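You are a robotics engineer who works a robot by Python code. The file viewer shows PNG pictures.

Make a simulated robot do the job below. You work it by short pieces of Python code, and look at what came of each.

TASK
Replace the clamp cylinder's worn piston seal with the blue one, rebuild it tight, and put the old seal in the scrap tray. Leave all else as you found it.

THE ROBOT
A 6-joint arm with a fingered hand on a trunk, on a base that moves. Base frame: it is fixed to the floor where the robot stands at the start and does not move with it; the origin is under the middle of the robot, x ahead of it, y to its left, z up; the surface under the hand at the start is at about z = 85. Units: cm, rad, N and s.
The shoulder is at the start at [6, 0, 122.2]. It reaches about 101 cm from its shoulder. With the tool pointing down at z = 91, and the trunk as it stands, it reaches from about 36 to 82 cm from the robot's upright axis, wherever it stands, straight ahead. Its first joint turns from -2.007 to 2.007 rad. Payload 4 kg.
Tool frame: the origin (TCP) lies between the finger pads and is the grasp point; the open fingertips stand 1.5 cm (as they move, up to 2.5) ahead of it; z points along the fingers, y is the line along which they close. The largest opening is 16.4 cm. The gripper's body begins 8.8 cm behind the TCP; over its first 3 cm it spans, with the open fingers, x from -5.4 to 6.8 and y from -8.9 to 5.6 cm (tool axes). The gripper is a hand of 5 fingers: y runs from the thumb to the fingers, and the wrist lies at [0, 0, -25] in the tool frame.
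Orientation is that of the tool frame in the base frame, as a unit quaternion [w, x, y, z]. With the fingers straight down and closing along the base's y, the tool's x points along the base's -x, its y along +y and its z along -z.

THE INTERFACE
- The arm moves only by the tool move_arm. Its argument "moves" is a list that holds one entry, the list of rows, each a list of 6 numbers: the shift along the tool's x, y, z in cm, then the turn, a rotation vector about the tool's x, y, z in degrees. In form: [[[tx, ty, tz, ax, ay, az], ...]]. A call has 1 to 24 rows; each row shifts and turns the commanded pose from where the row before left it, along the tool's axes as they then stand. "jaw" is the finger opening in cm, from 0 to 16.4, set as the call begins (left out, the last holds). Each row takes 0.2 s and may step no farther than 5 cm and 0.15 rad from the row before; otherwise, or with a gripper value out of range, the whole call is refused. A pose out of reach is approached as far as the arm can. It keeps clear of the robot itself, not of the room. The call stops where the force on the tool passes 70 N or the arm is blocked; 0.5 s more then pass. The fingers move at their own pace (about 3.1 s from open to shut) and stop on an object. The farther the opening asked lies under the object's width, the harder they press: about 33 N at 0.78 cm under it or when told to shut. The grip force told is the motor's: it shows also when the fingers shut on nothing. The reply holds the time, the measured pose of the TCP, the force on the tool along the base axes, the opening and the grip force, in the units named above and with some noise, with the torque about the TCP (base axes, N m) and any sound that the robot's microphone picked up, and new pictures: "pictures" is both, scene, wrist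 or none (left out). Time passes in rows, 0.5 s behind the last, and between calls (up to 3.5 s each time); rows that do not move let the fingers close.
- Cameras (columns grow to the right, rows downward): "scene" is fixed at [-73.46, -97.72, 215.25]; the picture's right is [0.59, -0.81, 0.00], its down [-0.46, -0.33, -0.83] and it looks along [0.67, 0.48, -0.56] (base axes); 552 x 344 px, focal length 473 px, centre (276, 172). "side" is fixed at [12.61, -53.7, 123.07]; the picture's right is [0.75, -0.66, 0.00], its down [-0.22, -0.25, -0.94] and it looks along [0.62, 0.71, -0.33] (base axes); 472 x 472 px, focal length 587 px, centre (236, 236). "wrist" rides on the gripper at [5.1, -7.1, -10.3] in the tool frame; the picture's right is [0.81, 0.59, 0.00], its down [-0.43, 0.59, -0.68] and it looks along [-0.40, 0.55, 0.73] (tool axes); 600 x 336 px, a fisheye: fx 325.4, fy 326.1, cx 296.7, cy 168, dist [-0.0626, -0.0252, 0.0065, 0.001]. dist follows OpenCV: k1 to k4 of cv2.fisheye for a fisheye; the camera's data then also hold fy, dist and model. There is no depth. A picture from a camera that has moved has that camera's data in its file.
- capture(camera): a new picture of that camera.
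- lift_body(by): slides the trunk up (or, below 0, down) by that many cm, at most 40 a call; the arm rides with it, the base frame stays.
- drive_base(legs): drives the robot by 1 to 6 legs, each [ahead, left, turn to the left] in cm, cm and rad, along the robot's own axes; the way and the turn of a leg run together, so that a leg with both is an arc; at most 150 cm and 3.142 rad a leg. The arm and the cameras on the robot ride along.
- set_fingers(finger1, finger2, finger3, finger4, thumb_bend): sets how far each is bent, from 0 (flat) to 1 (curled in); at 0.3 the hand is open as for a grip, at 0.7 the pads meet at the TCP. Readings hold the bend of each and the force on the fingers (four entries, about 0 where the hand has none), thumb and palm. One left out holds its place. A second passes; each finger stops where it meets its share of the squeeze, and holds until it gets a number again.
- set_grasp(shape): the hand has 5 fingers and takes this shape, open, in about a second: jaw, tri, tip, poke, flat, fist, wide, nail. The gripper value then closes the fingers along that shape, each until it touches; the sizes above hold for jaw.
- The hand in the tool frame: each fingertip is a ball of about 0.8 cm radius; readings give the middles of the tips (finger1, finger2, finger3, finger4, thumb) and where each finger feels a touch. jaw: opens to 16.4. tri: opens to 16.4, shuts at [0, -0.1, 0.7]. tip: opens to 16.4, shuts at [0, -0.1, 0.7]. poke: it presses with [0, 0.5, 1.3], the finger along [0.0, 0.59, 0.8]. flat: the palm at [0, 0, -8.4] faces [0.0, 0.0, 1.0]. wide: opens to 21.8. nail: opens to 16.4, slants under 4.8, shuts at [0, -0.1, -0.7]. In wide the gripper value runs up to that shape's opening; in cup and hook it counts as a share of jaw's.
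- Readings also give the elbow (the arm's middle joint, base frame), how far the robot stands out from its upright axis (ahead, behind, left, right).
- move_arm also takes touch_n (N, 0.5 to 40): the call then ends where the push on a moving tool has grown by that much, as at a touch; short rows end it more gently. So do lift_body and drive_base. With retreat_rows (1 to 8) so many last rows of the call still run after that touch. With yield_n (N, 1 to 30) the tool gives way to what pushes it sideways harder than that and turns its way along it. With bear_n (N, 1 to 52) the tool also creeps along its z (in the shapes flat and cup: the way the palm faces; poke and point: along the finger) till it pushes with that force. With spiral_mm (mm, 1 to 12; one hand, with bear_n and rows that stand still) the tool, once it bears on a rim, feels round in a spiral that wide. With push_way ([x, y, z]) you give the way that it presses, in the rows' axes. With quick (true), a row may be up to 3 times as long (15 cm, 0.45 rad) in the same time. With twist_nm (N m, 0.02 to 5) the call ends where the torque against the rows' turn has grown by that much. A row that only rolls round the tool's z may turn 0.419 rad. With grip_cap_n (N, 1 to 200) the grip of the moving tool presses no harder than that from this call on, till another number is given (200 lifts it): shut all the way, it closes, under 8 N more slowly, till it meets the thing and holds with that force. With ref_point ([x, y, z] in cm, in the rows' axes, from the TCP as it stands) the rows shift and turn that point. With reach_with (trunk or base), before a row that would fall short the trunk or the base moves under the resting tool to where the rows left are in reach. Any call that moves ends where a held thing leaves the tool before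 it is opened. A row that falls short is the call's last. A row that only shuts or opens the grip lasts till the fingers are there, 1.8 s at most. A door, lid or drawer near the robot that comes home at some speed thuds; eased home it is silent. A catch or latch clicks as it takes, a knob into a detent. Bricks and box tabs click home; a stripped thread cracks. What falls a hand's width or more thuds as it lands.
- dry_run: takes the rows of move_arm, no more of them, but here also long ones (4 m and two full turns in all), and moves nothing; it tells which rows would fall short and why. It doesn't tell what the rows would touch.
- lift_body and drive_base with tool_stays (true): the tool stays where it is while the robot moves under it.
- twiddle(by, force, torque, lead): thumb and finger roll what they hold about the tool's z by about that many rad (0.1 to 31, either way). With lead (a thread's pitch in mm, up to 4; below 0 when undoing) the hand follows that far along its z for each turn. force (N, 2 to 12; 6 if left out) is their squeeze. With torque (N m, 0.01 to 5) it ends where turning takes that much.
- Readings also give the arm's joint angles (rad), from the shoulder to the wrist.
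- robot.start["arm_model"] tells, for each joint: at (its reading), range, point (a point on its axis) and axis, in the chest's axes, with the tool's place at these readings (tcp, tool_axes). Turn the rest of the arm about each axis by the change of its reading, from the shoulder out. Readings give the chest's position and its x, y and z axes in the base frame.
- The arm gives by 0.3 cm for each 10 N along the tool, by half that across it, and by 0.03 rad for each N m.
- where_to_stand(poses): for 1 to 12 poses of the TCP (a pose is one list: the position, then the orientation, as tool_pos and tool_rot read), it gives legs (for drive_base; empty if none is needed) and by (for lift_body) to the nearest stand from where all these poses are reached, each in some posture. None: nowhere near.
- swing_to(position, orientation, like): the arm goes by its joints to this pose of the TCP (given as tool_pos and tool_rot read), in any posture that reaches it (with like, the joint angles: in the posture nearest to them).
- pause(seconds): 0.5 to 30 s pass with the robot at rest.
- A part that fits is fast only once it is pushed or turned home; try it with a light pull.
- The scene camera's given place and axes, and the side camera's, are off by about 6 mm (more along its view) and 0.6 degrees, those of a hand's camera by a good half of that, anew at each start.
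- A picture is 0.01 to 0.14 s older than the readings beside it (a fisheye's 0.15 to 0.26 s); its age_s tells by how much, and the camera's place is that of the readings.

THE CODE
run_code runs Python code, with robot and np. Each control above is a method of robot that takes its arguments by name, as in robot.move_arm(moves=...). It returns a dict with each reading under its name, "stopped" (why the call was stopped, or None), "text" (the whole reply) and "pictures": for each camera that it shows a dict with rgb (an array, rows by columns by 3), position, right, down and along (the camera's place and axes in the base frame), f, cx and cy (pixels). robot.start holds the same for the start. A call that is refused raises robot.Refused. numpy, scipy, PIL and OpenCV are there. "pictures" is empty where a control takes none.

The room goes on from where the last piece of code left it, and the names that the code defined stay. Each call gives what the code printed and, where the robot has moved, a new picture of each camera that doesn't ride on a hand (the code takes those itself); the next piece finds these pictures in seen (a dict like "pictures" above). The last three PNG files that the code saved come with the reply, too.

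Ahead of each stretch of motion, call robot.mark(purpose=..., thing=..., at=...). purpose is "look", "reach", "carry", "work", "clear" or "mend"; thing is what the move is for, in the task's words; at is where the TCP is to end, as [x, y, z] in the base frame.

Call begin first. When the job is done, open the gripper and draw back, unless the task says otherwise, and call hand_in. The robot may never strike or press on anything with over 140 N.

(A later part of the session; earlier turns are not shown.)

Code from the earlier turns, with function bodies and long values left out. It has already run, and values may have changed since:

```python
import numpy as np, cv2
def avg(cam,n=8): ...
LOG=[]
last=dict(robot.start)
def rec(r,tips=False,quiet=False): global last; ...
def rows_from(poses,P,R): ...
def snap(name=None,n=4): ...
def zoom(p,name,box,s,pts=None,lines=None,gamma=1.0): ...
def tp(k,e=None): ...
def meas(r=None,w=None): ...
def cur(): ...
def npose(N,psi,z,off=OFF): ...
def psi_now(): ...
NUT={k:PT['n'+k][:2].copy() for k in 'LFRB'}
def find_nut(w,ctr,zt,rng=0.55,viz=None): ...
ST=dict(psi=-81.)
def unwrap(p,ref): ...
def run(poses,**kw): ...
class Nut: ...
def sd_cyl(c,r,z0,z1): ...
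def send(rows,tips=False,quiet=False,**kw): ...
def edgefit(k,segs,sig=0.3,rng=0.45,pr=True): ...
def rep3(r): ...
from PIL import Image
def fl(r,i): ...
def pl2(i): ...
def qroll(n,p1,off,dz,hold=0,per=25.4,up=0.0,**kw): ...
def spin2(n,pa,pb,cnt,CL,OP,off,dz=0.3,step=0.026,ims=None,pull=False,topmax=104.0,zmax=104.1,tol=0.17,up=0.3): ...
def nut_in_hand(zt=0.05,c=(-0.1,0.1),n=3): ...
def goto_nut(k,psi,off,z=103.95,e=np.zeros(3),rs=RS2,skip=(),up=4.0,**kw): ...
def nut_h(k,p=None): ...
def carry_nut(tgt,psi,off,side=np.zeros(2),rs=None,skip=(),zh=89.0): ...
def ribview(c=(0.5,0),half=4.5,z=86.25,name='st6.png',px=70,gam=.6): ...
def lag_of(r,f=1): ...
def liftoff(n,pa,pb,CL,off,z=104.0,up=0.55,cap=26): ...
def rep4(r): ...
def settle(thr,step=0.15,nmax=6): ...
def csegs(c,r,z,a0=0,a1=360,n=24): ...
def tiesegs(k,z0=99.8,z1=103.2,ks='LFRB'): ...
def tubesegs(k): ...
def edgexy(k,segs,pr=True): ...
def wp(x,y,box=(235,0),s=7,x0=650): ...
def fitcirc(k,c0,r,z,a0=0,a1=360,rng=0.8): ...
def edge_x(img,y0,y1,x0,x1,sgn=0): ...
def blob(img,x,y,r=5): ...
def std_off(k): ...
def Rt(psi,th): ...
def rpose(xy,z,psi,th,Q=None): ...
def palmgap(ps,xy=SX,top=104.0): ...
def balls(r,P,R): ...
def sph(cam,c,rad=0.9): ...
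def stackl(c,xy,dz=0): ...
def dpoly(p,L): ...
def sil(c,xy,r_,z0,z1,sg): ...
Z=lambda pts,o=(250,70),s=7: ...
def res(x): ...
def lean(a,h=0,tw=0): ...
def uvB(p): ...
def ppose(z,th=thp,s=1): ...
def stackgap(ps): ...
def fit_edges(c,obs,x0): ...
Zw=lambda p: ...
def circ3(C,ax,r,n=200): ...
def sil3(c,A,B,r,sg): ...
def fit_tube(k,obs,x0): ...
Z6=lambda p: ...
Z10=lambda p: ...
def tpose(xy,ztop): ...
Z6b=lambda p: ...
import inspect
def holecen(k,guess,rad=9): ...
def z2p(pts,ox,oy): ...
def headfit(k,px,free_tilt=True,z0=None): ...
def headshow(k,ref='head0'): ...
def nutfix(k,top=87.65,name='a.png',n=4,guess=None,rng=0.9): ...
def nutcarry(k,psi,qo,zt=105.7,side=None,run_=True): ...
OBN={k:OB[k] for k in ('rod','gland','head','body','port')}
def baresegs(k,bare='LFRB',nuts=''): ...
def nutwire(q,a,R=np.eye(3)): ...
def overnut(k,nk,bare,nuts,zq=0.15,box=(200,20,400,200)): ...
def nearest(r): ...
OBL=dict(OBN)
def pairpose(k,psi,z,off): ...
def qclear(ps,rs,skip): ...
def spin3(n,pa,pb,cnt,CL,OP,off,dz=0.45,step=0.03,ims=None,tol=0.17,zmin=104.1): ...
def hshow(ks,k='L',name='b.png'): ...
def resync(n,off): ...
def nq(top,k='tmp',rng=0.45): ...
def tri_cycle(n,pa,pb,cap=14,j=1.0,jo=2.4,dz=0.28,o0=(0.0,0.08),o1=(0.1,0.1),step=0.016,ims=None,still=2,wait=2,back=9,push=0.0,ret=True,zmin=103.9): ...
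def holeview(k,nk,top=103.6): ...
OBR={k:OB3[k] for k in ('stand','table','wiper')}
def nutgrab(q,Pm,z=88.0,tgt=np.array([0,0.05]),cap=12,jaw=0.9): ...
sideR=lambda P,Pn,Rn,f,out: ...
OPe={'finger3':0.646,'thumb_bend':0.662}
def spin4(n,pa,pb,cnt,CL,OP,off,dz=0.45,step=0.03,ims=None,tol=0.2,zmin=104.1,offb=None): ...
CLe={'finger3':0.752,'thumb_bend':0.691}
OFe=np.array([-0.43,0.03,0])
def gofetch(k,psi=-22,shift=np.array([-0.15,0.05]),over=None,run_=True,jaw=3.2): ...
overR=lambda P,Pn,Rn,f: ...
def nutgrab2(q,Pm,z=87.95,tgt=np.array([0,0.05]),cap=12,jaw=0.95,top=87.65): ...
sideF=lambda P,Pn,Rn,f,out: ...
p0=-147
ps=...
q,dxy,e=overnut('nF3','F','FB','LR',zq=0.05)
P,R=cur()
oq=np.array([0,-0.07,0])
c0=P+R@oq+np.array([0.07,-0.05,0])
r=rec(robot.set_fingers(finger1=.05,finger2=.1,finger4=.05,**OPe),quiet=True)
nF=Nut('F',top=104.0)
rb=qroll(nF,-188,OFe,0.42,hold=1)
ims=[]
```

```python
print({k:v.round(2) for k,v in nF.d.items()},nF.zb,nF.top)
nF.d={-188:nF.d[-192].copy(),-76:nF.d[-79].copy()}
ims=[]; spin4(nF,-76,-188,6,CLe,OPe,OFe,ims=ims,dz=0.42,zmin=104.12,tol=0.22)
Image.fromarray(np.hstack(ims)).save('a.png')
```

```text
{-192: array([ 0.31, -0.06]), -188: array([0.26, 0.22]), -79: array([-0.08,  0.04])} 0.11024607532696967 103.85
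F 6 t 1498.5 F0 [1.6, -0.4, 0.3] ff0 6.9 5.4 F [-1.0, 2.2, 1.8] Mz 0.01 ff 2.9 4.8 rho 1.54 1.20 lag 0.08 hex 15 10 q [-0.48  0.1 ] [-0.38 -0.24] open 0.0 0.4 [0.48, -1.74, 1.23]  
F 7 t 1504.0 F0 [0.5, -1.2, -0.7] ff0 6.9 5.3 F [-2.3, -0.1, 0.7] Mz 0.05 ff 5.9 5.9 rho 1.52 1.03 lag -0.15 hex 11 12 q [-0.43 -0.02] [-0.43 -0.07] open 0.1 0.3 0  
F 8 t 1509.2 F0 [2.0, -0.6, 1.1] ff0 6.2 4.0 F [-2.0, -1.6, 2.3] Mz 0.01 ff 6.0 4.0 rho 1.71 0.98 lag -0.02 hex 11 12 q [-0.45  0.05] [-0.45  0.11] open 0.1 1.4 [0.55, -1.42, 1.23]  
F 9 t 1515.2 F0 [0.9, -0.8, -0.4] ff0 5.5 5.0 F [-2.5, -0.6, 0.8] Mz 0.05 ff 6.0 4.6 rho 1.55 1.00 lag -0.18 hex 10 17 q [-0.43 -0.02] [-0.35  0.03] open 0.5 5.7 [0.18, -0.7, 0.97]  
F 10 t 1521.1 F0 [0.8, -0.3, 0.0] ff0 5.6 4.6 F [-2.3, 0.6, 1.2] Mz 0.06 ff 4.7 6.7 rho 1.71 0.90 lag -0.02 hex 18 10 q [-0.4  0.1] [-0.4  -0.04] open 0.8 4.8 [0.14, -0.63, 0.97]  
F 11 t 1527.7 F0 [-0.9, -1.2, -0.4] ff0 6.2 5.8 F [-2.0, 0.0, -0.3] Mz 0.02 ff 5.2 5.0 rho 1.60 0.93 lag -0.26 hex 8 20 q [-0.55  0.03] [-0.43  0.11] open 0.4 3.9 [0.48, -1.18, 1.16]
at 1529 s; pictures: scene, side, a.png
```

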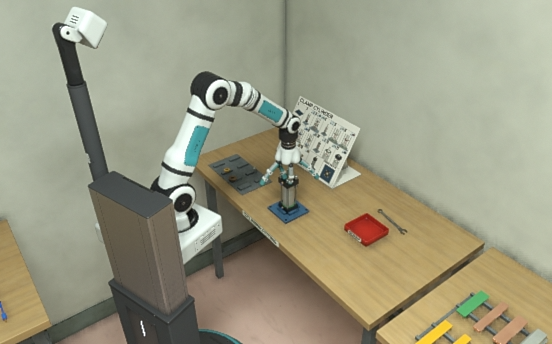

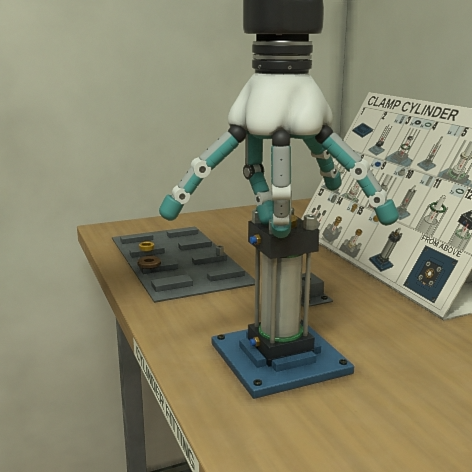

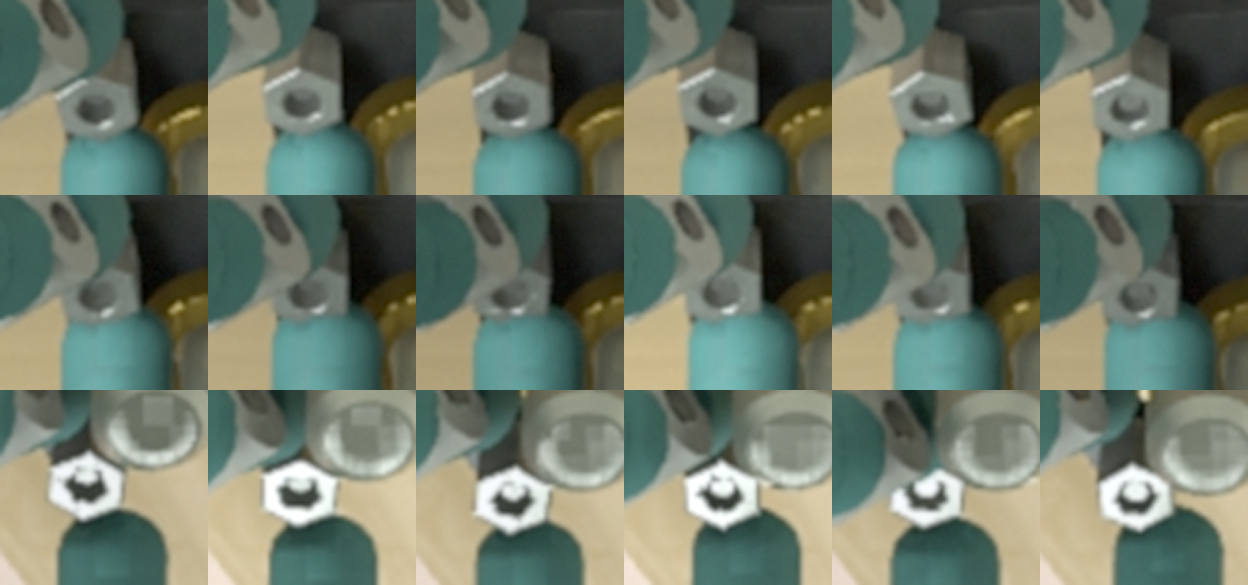

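```python
nF.d={-183:nF.d[-188].copy(),-76:nF.d[-76].copy()}
ims=[]
for i in range(4):
    s4=spin4(nF,-76,-183,1,CLe,OPe,OFe,ims=ims,dz=0.38,zmin=104.04,tol=0.22,step=0.025)
    if s4=='stop' or fl(LOG[-2],2)[1]<-0.45: break
Image.fromarray(np.hstack(ims)).save('a.png'); d=snap('nF6',6)
```

```text
F 12 t 1534.0 F0 [-0.6, -1.8, 0.7] ff0 6.0 5.6 F [1.0, 0.0, 0.8] Mz 0.0 ff 4.1 4.4 rho 1.57 0.78 lag -0.32 hex 19 46 q [-0.35  0.08] [-0.46  0.  ] open 0.0 1.0 [0.6, -1.56, 0.99]  
F 13 t 1540.2 F0 [-1.2, -1.0, 0.2] ff0 4.2 3.4 F [-1.6, -1.7, 1.1] Mz 0.06 ff 2.2 5.0 rho 1.44 0.94 lag -0.35 hex 46 45 q [-0.45 -0.05] [-0.56  0.16] open 0.1 2.4 [0.27, -1.01, 1.03]  
F 14 t 1546.9 F0 [-0.8, -0.8, -1.6] ff0 3.7 3.9 F [1.4, -0.3, 0.6] Mz 0.04 ff 3.2 6.0 rho 1.41 0.96 lag -0.48 hex 46 45 q [-0.45 -0.02] [-0.56  0.  ] open 0.1 1.3 [0.46, -1.37, 1.11]
at 1548 s; pictures: scene, side, a.png
```

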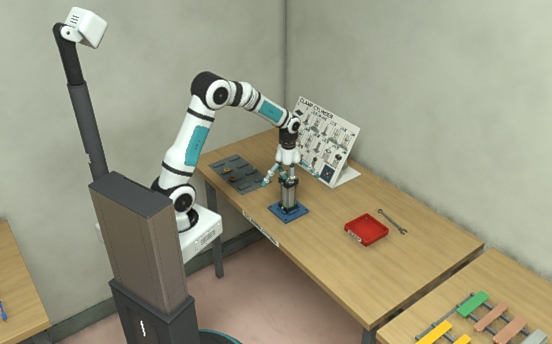

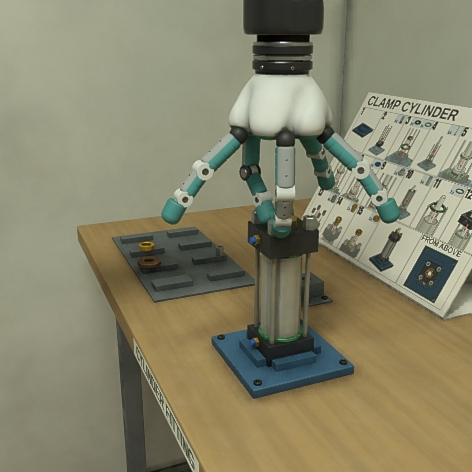

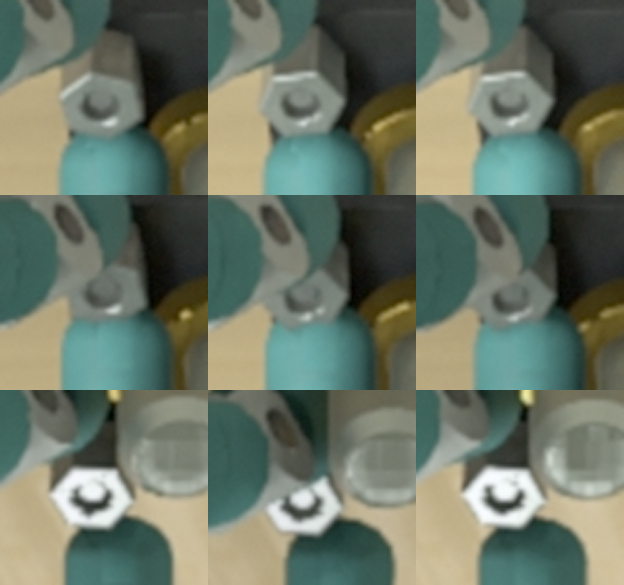

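```python
OBR.pop('pF',None); OBL['nF']=sd_cyl(NUT['F'],0.75,102.2,103.7); OBN['nF']=OBL['nF']
overF=lambda P,Pn,Rn,f:[(P+[-0.2,-0.1,2.2],f(0)),(P+[-0.3,0.8,4.3],f(0.05)),(P+[6.5,15,4.0],f(0.55)),(Pn+[-1.2,-2.5,7],Rn),(Pn,Rn)]
r=gofetch('B',-116,over=overF,shift=np.array([0.1,0.1]))
if r is not None:
    q,Pm,Rm=nutfix('pB0'); hshow(['pB0','start'],'F')
```

```text
{'rod': (0.23, '2.3', 1)}
joint margin [1.67 0.68 0.72 2.86 0.38 1.59] max step 0.10 end [-0.29  1.14  1.   -0.    1.    0.74]
{'table': (0.97, '2.3', 0)}
{}
{}
16 0.23 0.97
t 1552.7 w 3.3 F [-0.6, 0.1, 0.1] Mz 0.0 ff [0.0, 0.0, 0.0] lag [-1, 0] rho [2.39 2.37 2.43] z [0.54 0.57 0.55]  
meas [73.04 19.72 90.05] CMD [73.06 19.62 90.  ] q [-0.4  -0.05  2.4 ] hex 39 sc 6.6 4.0 nut at [72.83 19.37 87.65]
at 1553 s; pictures: scene, side, a.png, b.png
```

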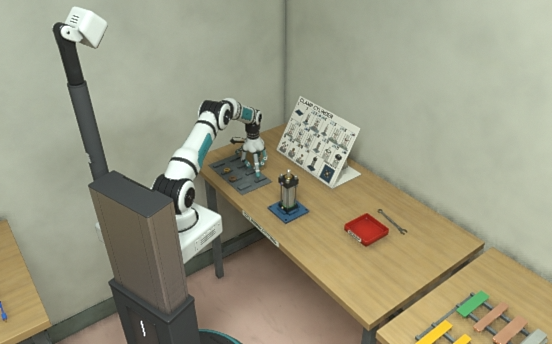

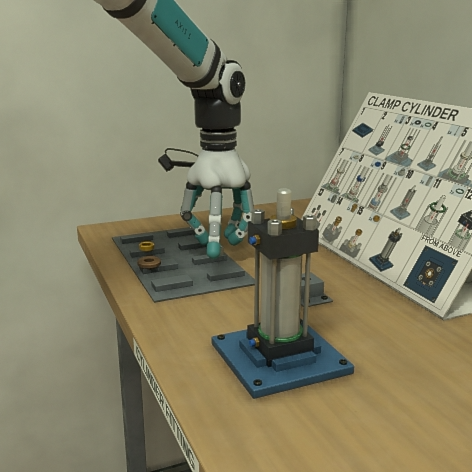

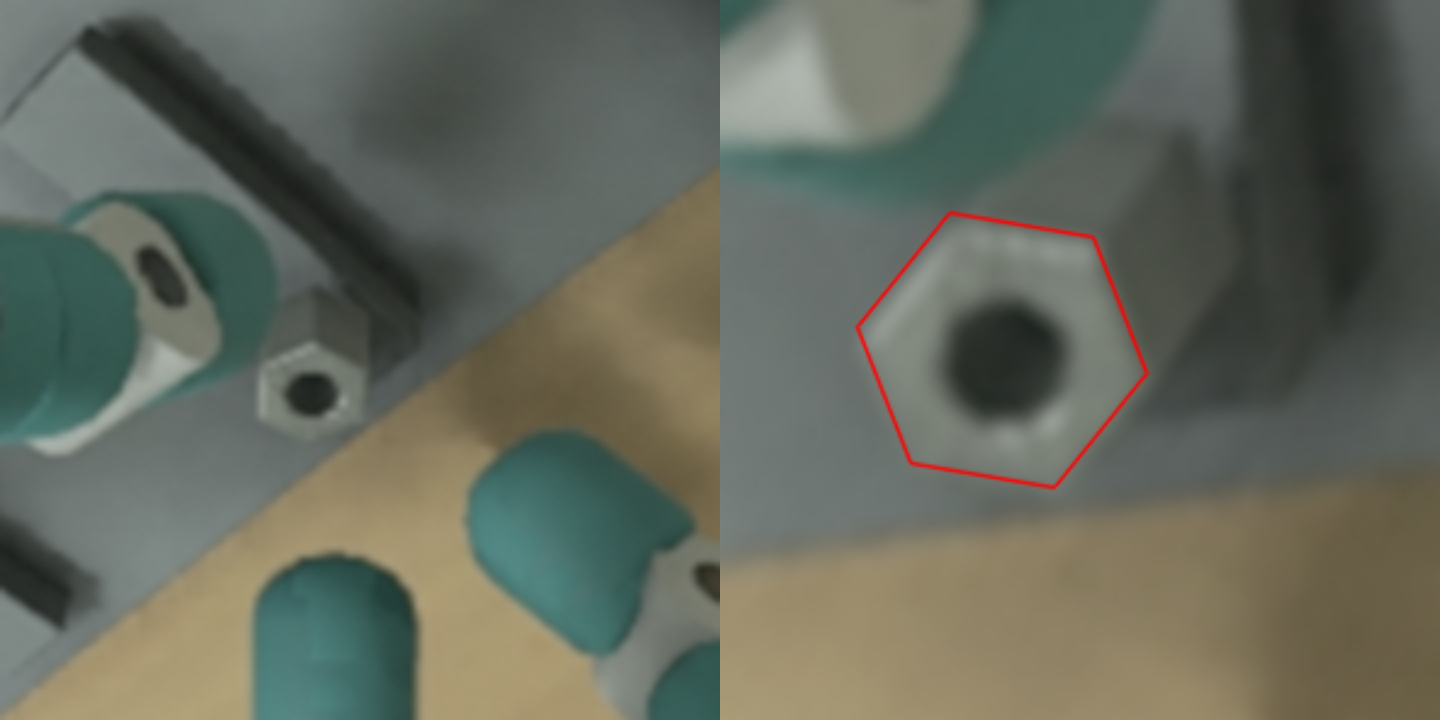

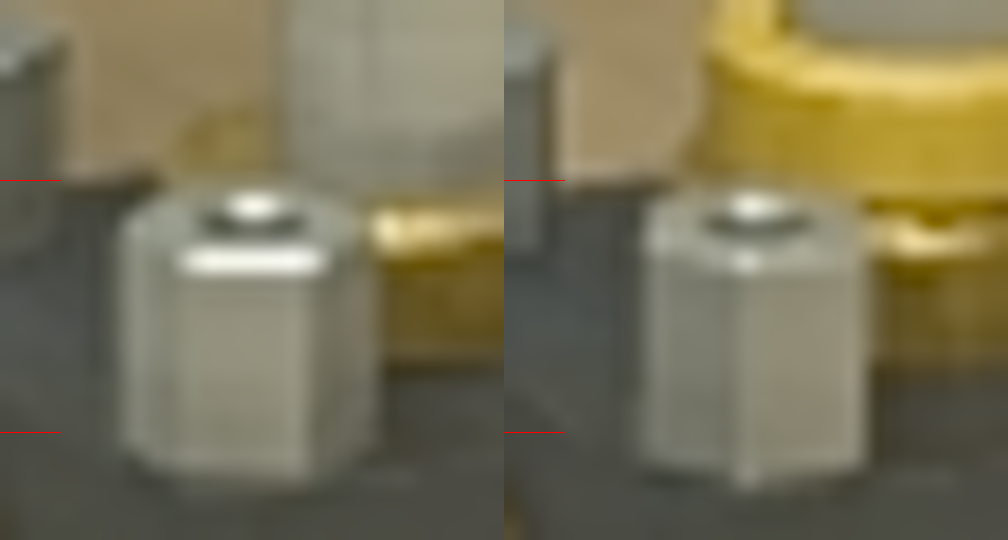

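```python
def nutgrab3(q,Pm,z=88.0,tgt=np.array([-0.05,0.05]),cap=12,jaw=0.95,top=87.72):
    P,R=cur(); d=R@np.r_[q[:2]-tgt,0]; dz=z-Pm[2]
    ps=[(P+d*0.7+[0,0,dz*0.45],R),(P+d+[0,0,dz*0.85],R),(P+d+[0,0,dz],R),(P+d+[0,0,dz],R)]
    r=run(ps,quiet=True); rep3(r)
    w=avg('wrist',2); Pm,Rm=meas(w=w); q,a,sc,ho=find_nut(w,np.zeros(3),Pm[2]-top,rng=0.5); c=np.clip(q[:2]-tgt,-0.3,0.3)*0.8; print('before closing',q.round(2),a,Pm.round(2))
    if np.linalg.norm(c)<0.06: c=c*0
    r=send([[c[0],c[1],np.clip(Pm[2]-z,-0.1,0.1),0,0,0]]+[[0]*6]*4,jaw=jaw,grip_cap_n=cap,quiet=True); rep3(r); print(r.get('touch')); return r
r=nutgrab3(q,Pm)
q,Pm,Rm=nutfix('pB1',rng=0.5,top=87.75)
sideB=lambda P,Pn,Rn,f,out:[(P+[0,0,3.0],f(0.03)),(np.array([66.5,3.0,105.5]),f(0.7)),(Pn+np.array([1.2,1.3,1.6]),Rn),(Pn+[0,0,0.6],Rn),(Pn,Rn)]
ps=nutcarry('B',-118,q,zt=105.45,side=sideB,run_=False)
```

```text
t 1553.6 w 3.3 F [0.1, -0.2, -0.8] Mz 0.0 ff [0.0, 0.0, 0.1] lag [-1, 0] rho [2.39 2.37 2.43] z [0.54 0.57 0.55]  
before closing [ 0.23 -0.1   0.4 ] 33 [72.74 19.48 88.12]
t 1555.1 w 1.83 F [0.6, -0.4, -0.4] Mz 0.0 ff [4.2, 4.4, 6.8] lag [0, -1] rho [1.41 1.33 1.21] z [0.42 0.44 0.42]  
[None, [0.34, 0.71, 0.41], [-0.52, 0.63, 0.42], None, [-0.11, -0.67, 0.36]]
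meas [72.77 19.72 87.92] CMD [72.8  19.6  87.85] q [-0.02 -0.02  0.17] hex 33 sc 6.5 4.0 nut at [72.74 19.71 87.75]
{'rod': (0.76, 'T.2', 13)}
{'rod': (-0.26, '4.3', 10)}
joint margin [1.67 0.82 0.87 2.86 0.4  2.26] max step 0.09 end [ 0.15  0.51  1.7  -0.    0.94  0.34]
14
at 1555 s; pictures: scene, side, a.png
```

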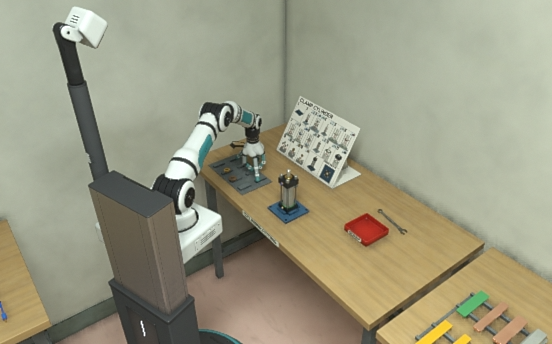

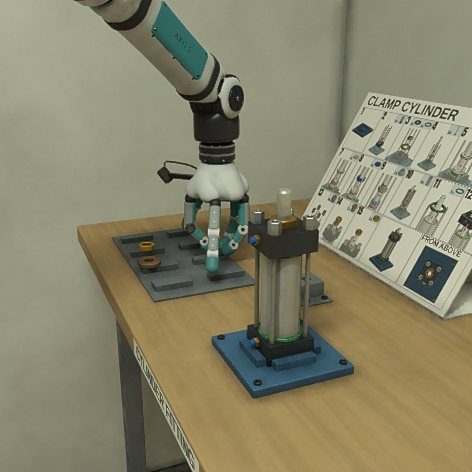

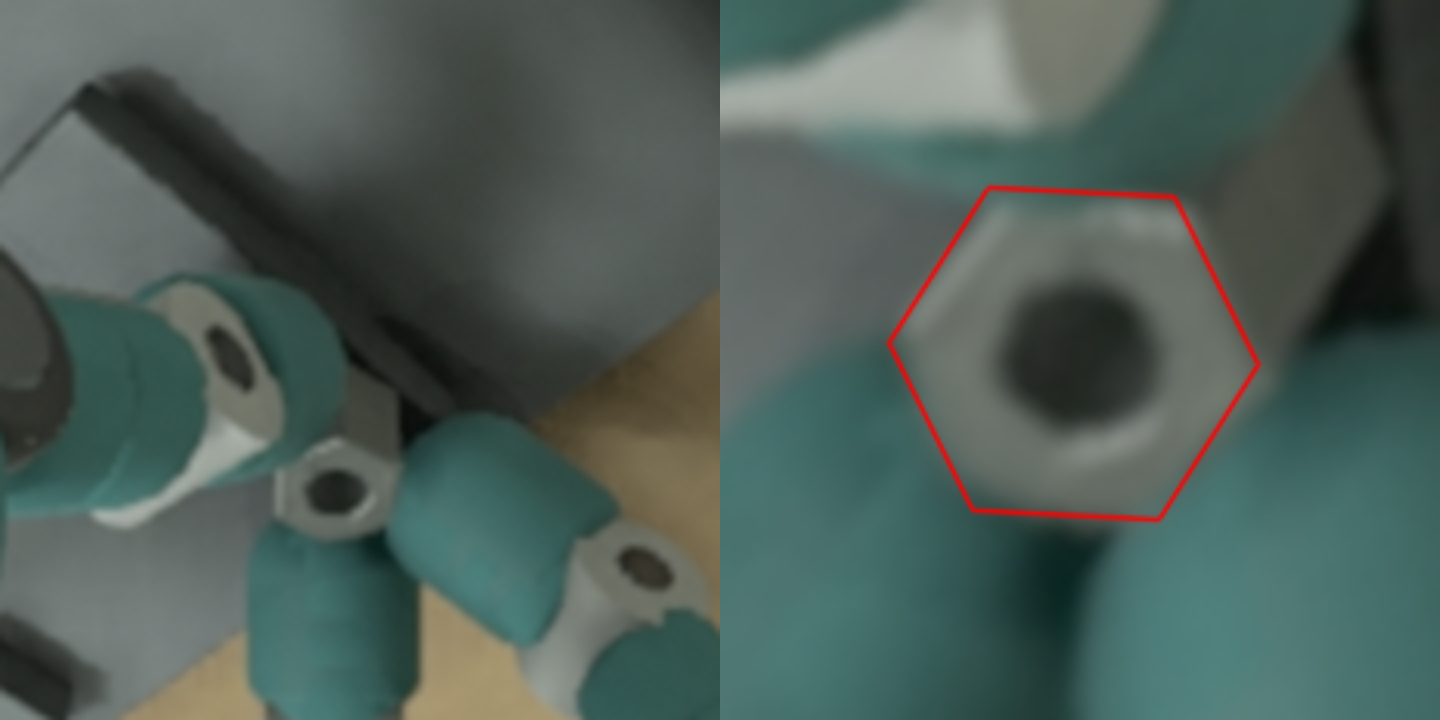

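```python
sideB=lambda P,Pn,Rn,f,out:[(P+[0,0,3.0],f(0.03)),(np.array([68.0,2.0,107.5]),f(0.7)),(Pn+np.array([1.6,0.0,2.9]),Rn),(Pn+[0,0,0.8],Rn),(Pn,Rn)]
r=nutcarry('B',-118,q,zt=105.45,side=sideB)
if isinstance(r,dict):
    r=rec(robot.pause(seconds=0.5),quiet=True)
    d=snap('nB2',6); q,dxy,e=overnut('nB2','B','B','LRF',zq=0.1)
```

```text
{'rod': (0.76, 'T.2', 14)}
{'rod': (0.09, '4.3', 11)}
joint margin [1.67 0.82 0.87 2.86 0.34 2.26] max step 0.08 end [ 0.15  0.51  1.7  -0.    0.94  0.34]
15
at 1555 s; pictures: none, as the robot has not moved
```

```python
sideB=lambda P,Pn,Rn,f,out:[(P+[0,0,3.0],f(0.03)),(np.array([68.3,1.5,108.3]),f(0.7)),(Pn+np.array([1.6,-0.3,3.4]),Rn),(Pn+[0,0,0.8],Rn),(Pn,Rn)]
r=nutcarry('B',-118,q,zt=105.45,side=sideB)
if isinstance(r,dict):
    r=rec(robot.pause(seconds=0.5),quiet=True)
    d=snap('nB2',6); q,dxy,e=overnut('nB2','B','B','LRF',zq=0.1)
```

```text
{'rod': (0.76, 'T.2', 15)}
{'rod': (0.76, 'T.2', 15)}
joint margin [1.67 0.81 0.87 2.86 0.32 2.26] max step 0.07 end [ 0.15  0.51  1.7  -0.    0.94  0.34]
16
t 1558.8 w 1.79 F [0.5, -0.6, 0.1] Mz -0.01 ff [4.2, 5.3, 6.6] lag [3, 0] rho [1.23 1.35 1.21] z [0.49 0.49 0.42]  
edgefit nB2 shift [-0.01 -0.02  0.31] score 0.57 vs CMD [0.01 0.03 0.36]
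nut q [ 0.03 -0.1   0.1 ] 57 sc 6.1 nut top [ 60.87  -8.36 105.71] to rod [ 0.03 -0.11] e [0.01 0.03 0.36]
at 1559 s; pictures: scene, side, a.png, b.png
```

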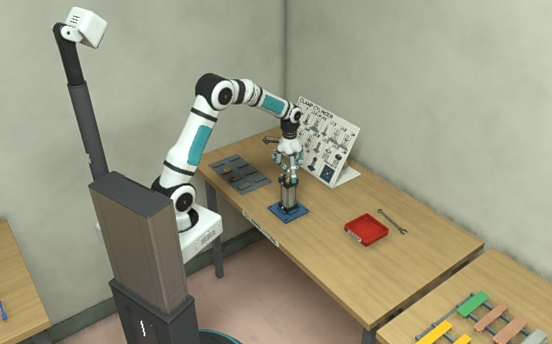

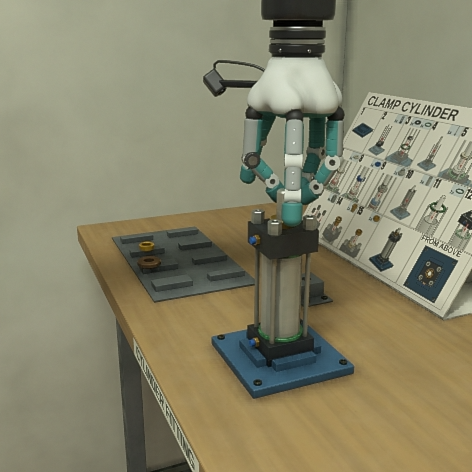

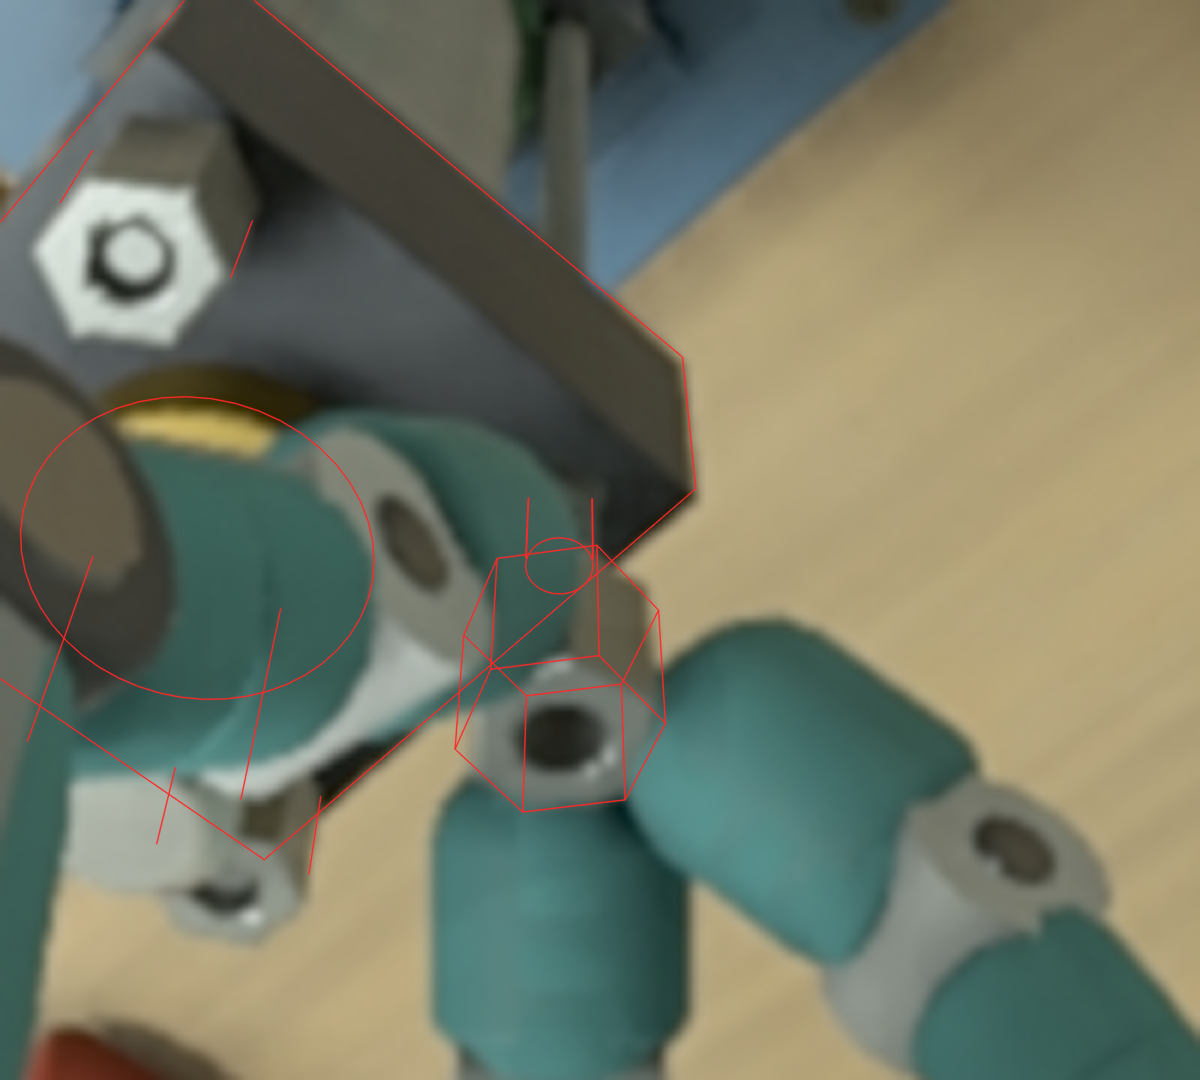

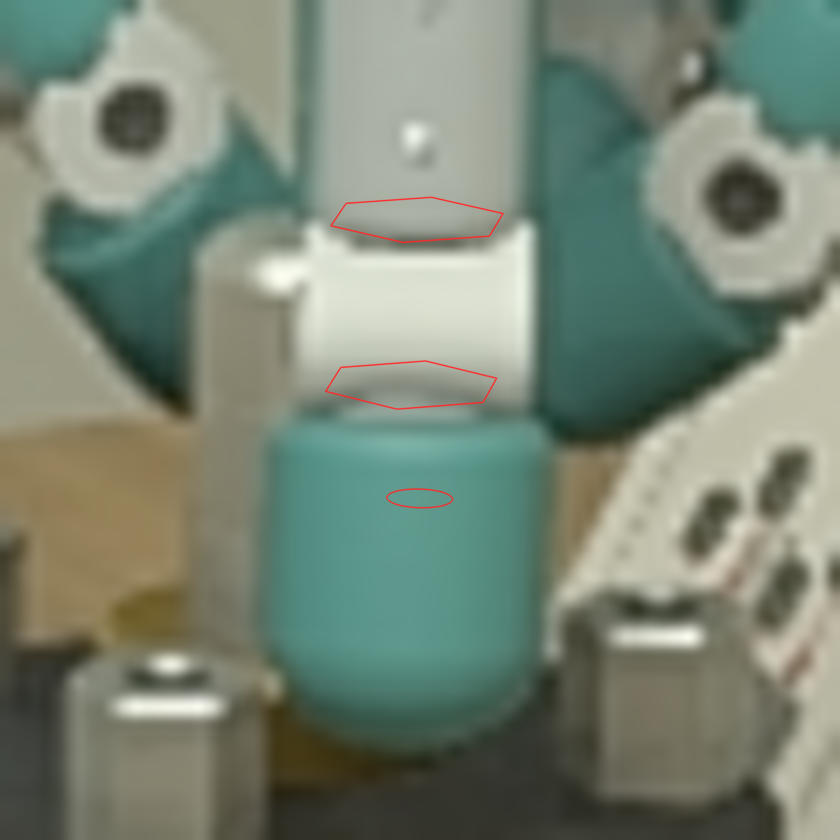

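```python
srcE=inspect.getsource(edgefit).replace('def edgefit(k,segs,sig=0.3','def edgefitz(k,segs,sig=0.3').replace('+ (t@t)/sig**2*0.5','+ (t@t)/sig**2*0.5+(t[2]/0.035)**2*0.5')
exec(srcE)
srcO=inspect.getsource(overnut).replace('def overnut(','def overnutz(').replace('e=edgefit(','e=edgefitz('); exec(srcO)
q,dxy,e=overnutz('nB2','B','B','LRF',zq=0.1)
print(last['tool_pos'],tp('nB2',np.zeros(6))[0])
```

```text
edgefit nB2 shift [-0.01 -0.1   0.01] score 0.56 vs CMD [ 0.02 -0.06  0.05]
nut q [ 0.03 -0.1   0.1 ] 57 sc 6.1 nut top [ 60.87  -8.45 105.41] to rod [ 0.02 -0.02] e [ 0.02 -0.06  0.05]
[60.99, -8.45, 105.53] [ 60.95  -8.42 105.5 ]
at 1559 s; pictures: a.png, b.png
```

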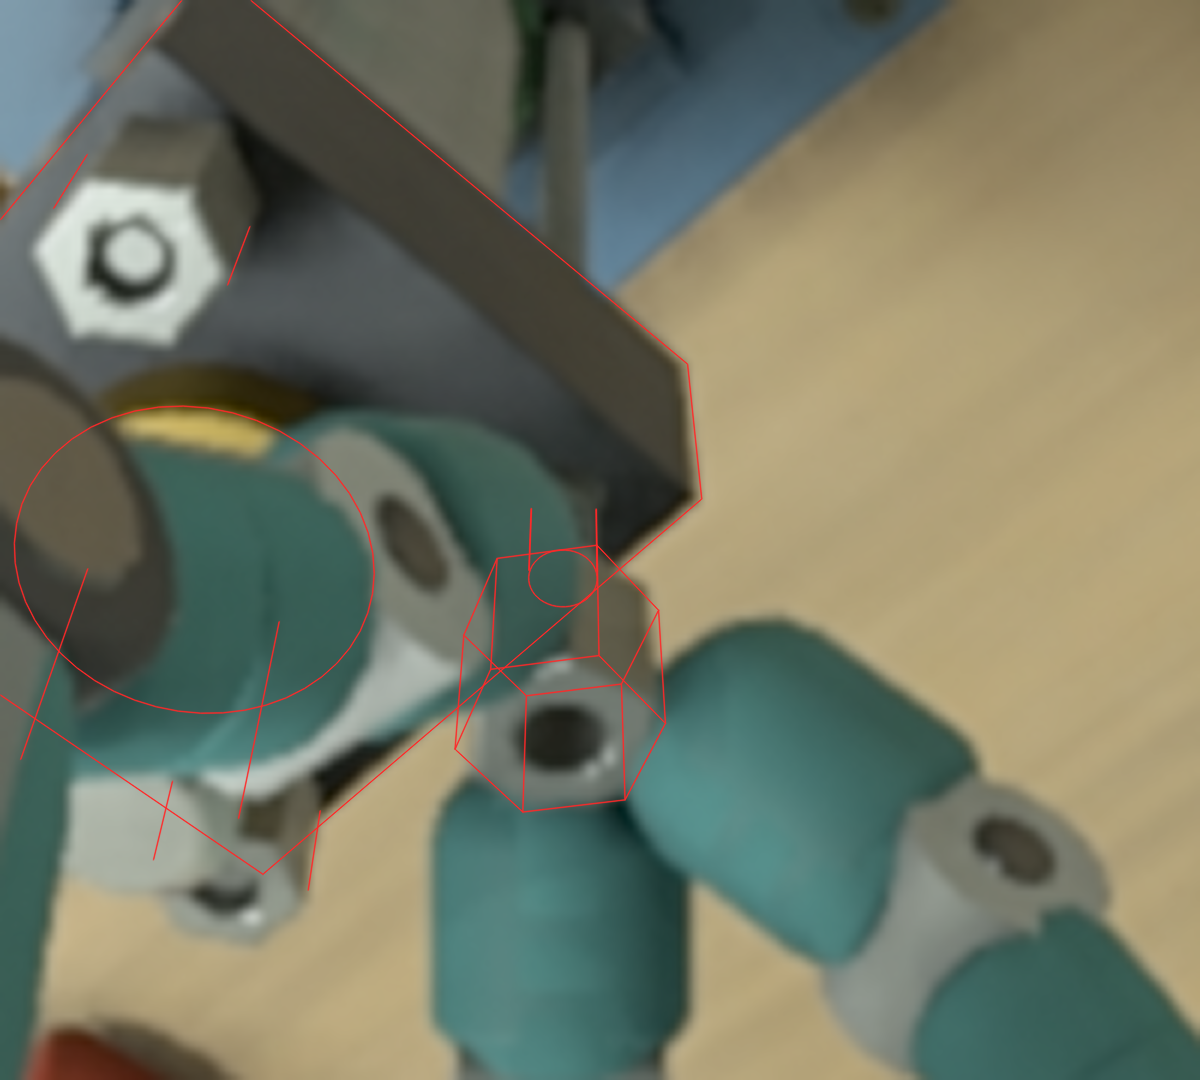

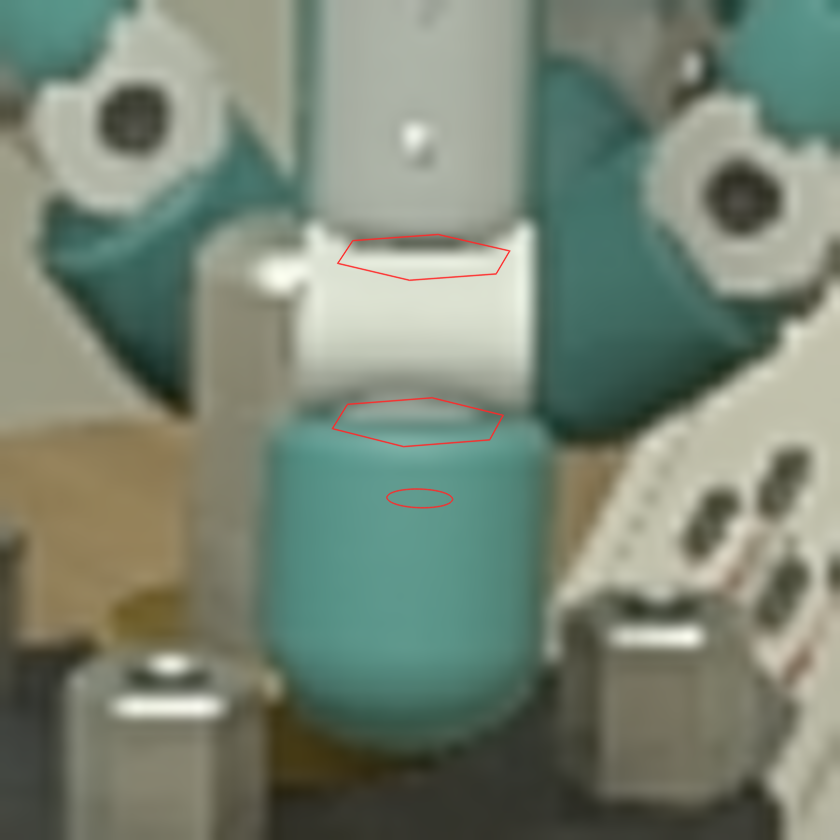

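```python
robot.mark(purpose='work',thing='back tie-rod nut',at=[60.9,-8.5,104.1])
P,R=cur(); oq=np.array([0.03,-0.1,0]); c0=P+R@oq+np.array([0.01,0.01,0]); p0=-118
ps=[npose(c0,p0-a,P[2]-z,oq) for a,z in ((0,0.3),(0,0.6),(2,0.8),(7,0.95),(12,1.1),(17,1.25),(22,1.37),(27,1.48),(32,1.56))]
r=run(ps,touch_n=4.5,quiet=True); rep3(r); print(r['tool_pos'],psi_now())
d=snap('nB3'); q,dxy,e=overnutz('nB3','B','B','LRF',zq=0.05)
```

```text
t 1561.4 w 1.53 F [2.1, 0.4, 0.0] Mz -0.01 ff [4.3, 4.7, 6.0] lag [-5, 0] rho [1.13 1.12 1.07] z [0.53 0.44 0.38]  
[60.89, -8.53, 104.05] -149.99999999999997
edgefit nB3 shift [-0.07 -0.31  0.01] score 0.44 vs CMD [-0.04 -0.36  0.16]
nut q [ 0.05 -0.15  0.05] 15 sc 6.2 nut top [ 60.82  -8.68 104.  ] to rod [0.08 0.21] e [-0.04 -0.36  0.16]
at 1561 s; pictures: scene, side, a.png, b.png
```

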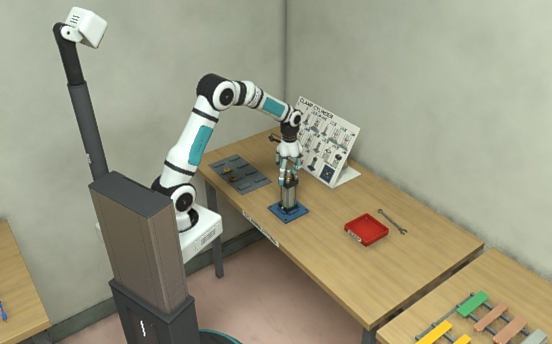

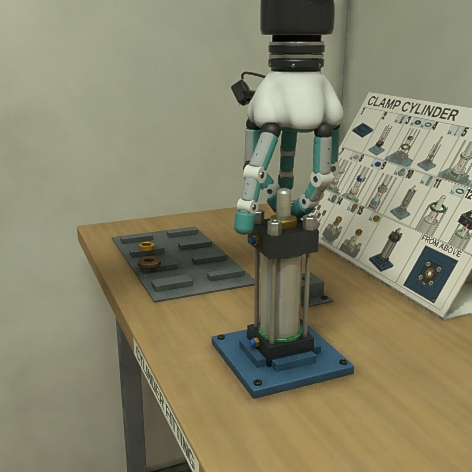

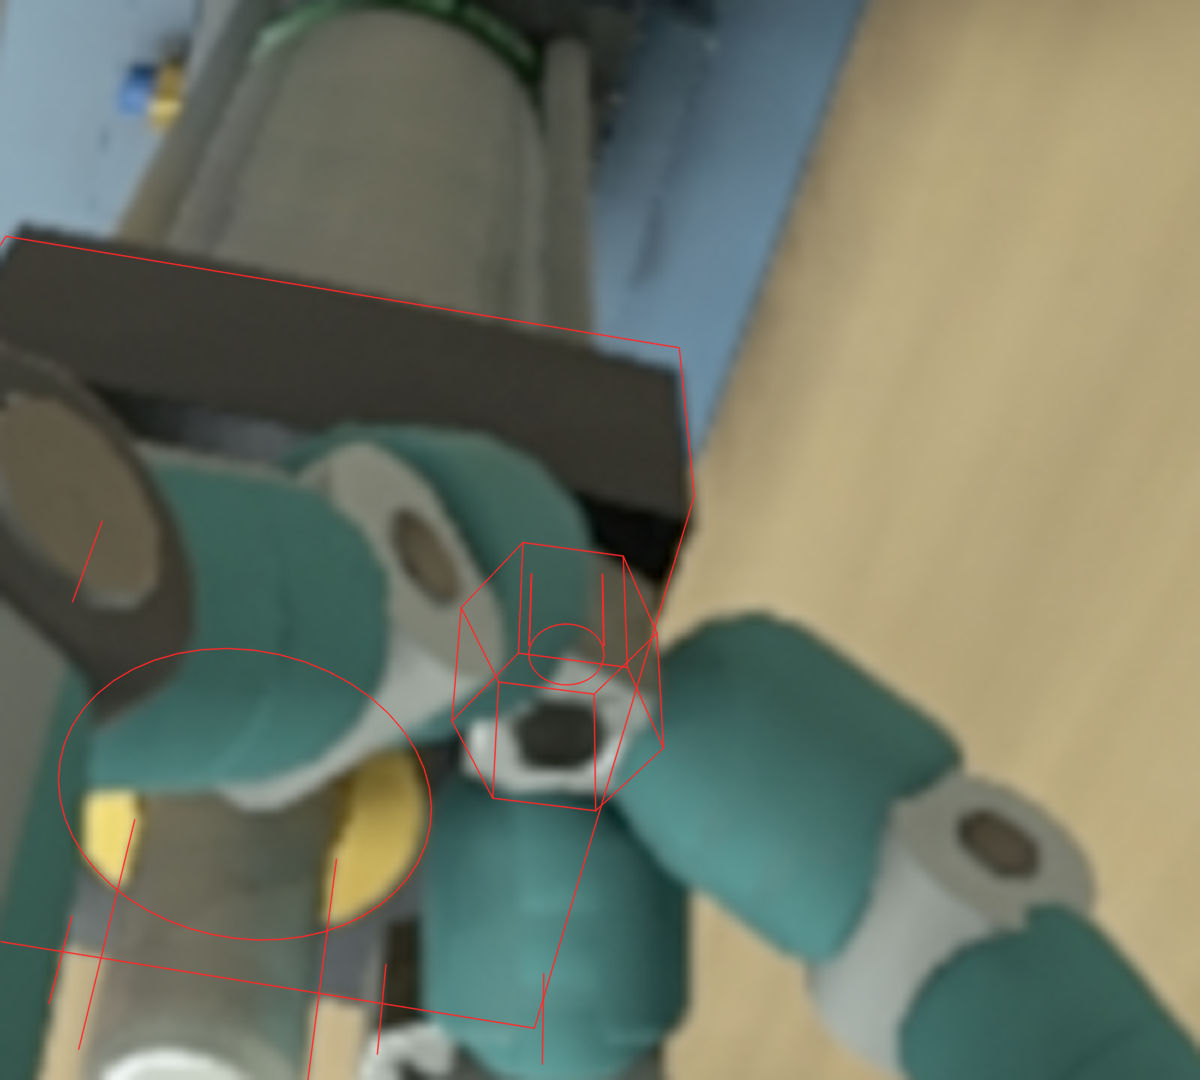

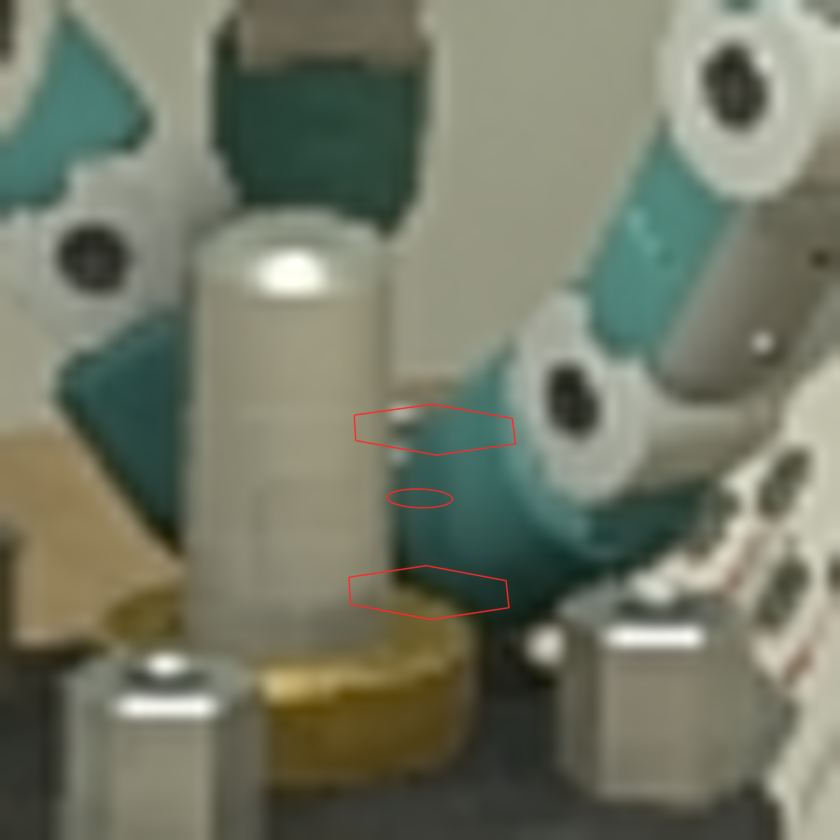

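```python
P,R=cur(); oq=np.array([0.03,-0.1,0]); c0=P+R@oq+np.array([0.06,0.02,0])
r=send(rows_from([npose(c0,-163,P[2]-0.03,oq),npose(c0,-176,P[2]-0.03,oq)],P,R),quiet=True,quick=True); rep3(r); ST['psi']=-176.
nB=Nut('B',top=104.0); nB.d={-116:c0[:2]-NUT['B']}; nB.zb=0.1
P,R=cur(); o_=np.array([0.1,-0.05,0])
ps=[npose(c0,-173,P[2]+0.05,oq),npose(c0,-170,P[2]+0.1,oq),npose(c0,-166,P[2]+0.2,oq),npose(c0,-142,104.2,o_),npose(c0,-118,104.3,o_)]
r=send(rows_from(ps,P,R),jaw=2.8,quiet=True,quick=True); rep3(r); ST['psi']=-118. if not r['stopped'] else unwrap(psi_now(),-150)
print(ST['psi'])
OFg=np.array([0.46,0.0,0]); CLg={'finger2':0.754,'thumb_bend':0.69}; OPg={'finger2':0.649,'thumb_bend':0.662}
if not r['stopped']:
    r=rec(robot.set_fingers(finger1=.05,finger3=.1,finger4=.05,**OPg),quiet=True); print(r['fingertips'],r['force'],r['finger forces'])
    d=snap('nB4'); print(nB.look(OFg,0.8),nB.zb)
    zoom(d['w'],'a.png',(220,60,380,220),5,gamma=.75)
print([ (p,qclear([npose(NUT['B'],p,104.4,OFg)],[11.7,1.85,11.4,11.5,1.6],('nB','tB'))) for p in (-110,-114,-118,-122,-222,-227,-231)])
```

```text
t 1562.3 w 1.53 F [0.7, -0.9, 0.4] Mz -0.01 ff [4.0, 4.9, 6.0] lag [-5, -6] rho [1.13 1.21 1.07] z [0.53 0.38 0.38]  
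t 1563.8 w 2.76 F [0.9, -0.5, 0.8] Mz 0.01 ff [0.0, 0.0, 0.0] lag [-2, 1] rho [2.13 2.16 2.22] z [0.6  0.64 0.69]  
-118.0
[[11.58, -3.7, -1.25], [1.2, 1.6, 0.63], [-2.81, 3.97, 1.18], [-11.21, -3.72, -1.06], [0.02, -1.71, 0.74]] [0.2, -0.5, 0.3] [0.0, 0.0, 0.1, 0.0, 0.0, 0.1]
[ 0.13 -0.18] 0.09616733190194168
[(-110, -0.25), (-114, -0.19), (-118, -0.12), (-122, -0.03), (-222, 0.0), (-227, -0.11), (-231, -0.19)]
at 1565 s; pictures: scene, side, a.png
```

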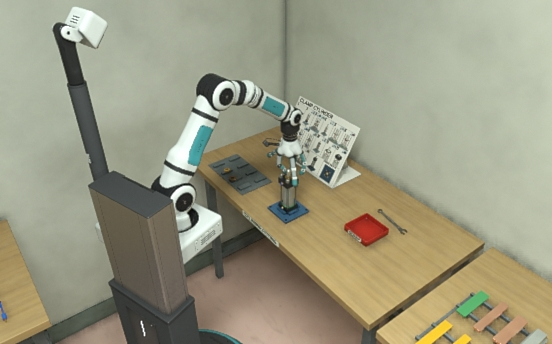

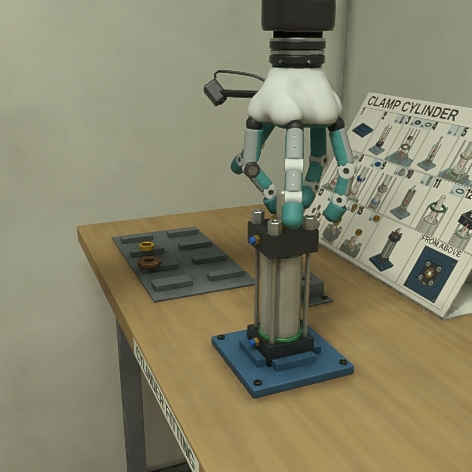

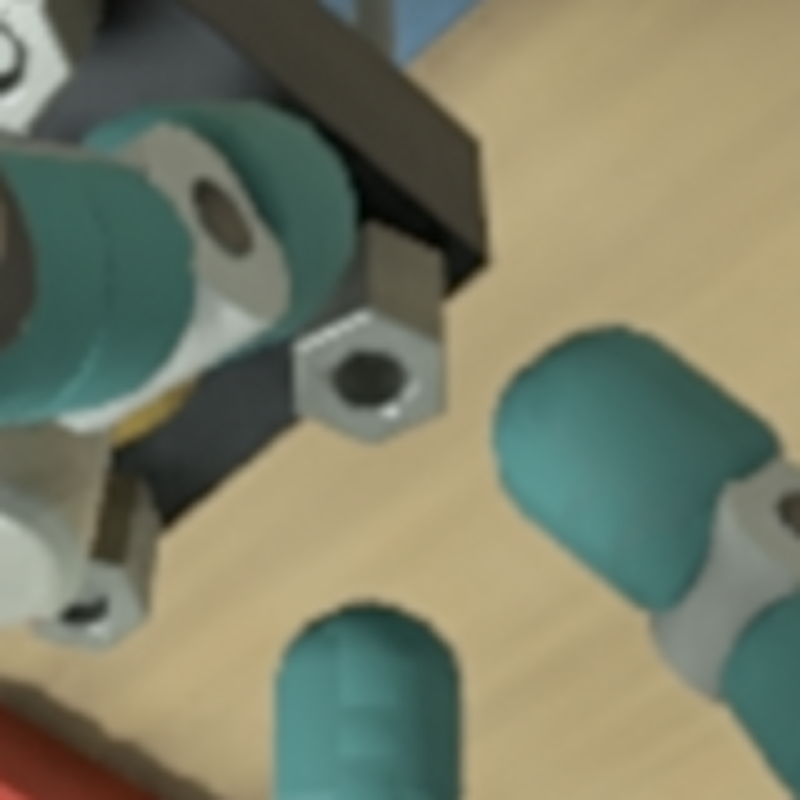

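```python
print({k:v.round(2) for k,v in nB.d.items()})
qroll(nB,-118,OFg,0.42,hold=2)
ims=[]; spin4(nB,-118,-230,3,CLg,OPg,OFg,ims=ims,dz=0.42,tol=0.2)
Image.fromarray(np.hstack(ims)).save('a.png')
```

```text
{-116: array([0.03, 0.11]), -118: array([-0.05,  0.18])}
B 1 t 1569.0 F0 [-2.0, 1.3, 0.7] ff0 2.9 4.9 F [0.5, 1.2, -0.2] Mz 0.04 ff 1.8 2.5 rho 1.65 1.12 lag -0.04 hex 26 10 q [ 0.46 -0.  ] [ 0.59 -0.2 ] open 0.3 0.1 0  
B 2 t 1574.8 F0 [-1.4, 1.4, 0.0] ff0 2.2 4.0 F [3.3, 1.8, 0.5] Mz 0.01 ff 2.6 4.4 rho 1.67 1.02 lag -0.06 hex 12 16 q [ 0.49 -0.03] [ 0.56 -0.1 ] open 0.0 0.1 0  
B 3 t 1580.0 F0 [-1.3, 1.3, 1.1] ff0 3.8 5.4 F [2.0, 1.1, 0.7] Mz 0.04 ff 3.5 5.2 rho 1.76 1.08 lag -0.03 hex 17 23 q [0.51 0.03] [ 0.51 -0.05] open 0.0 0.0 0
at 1581 s; pictures: scene, side, a.png
```

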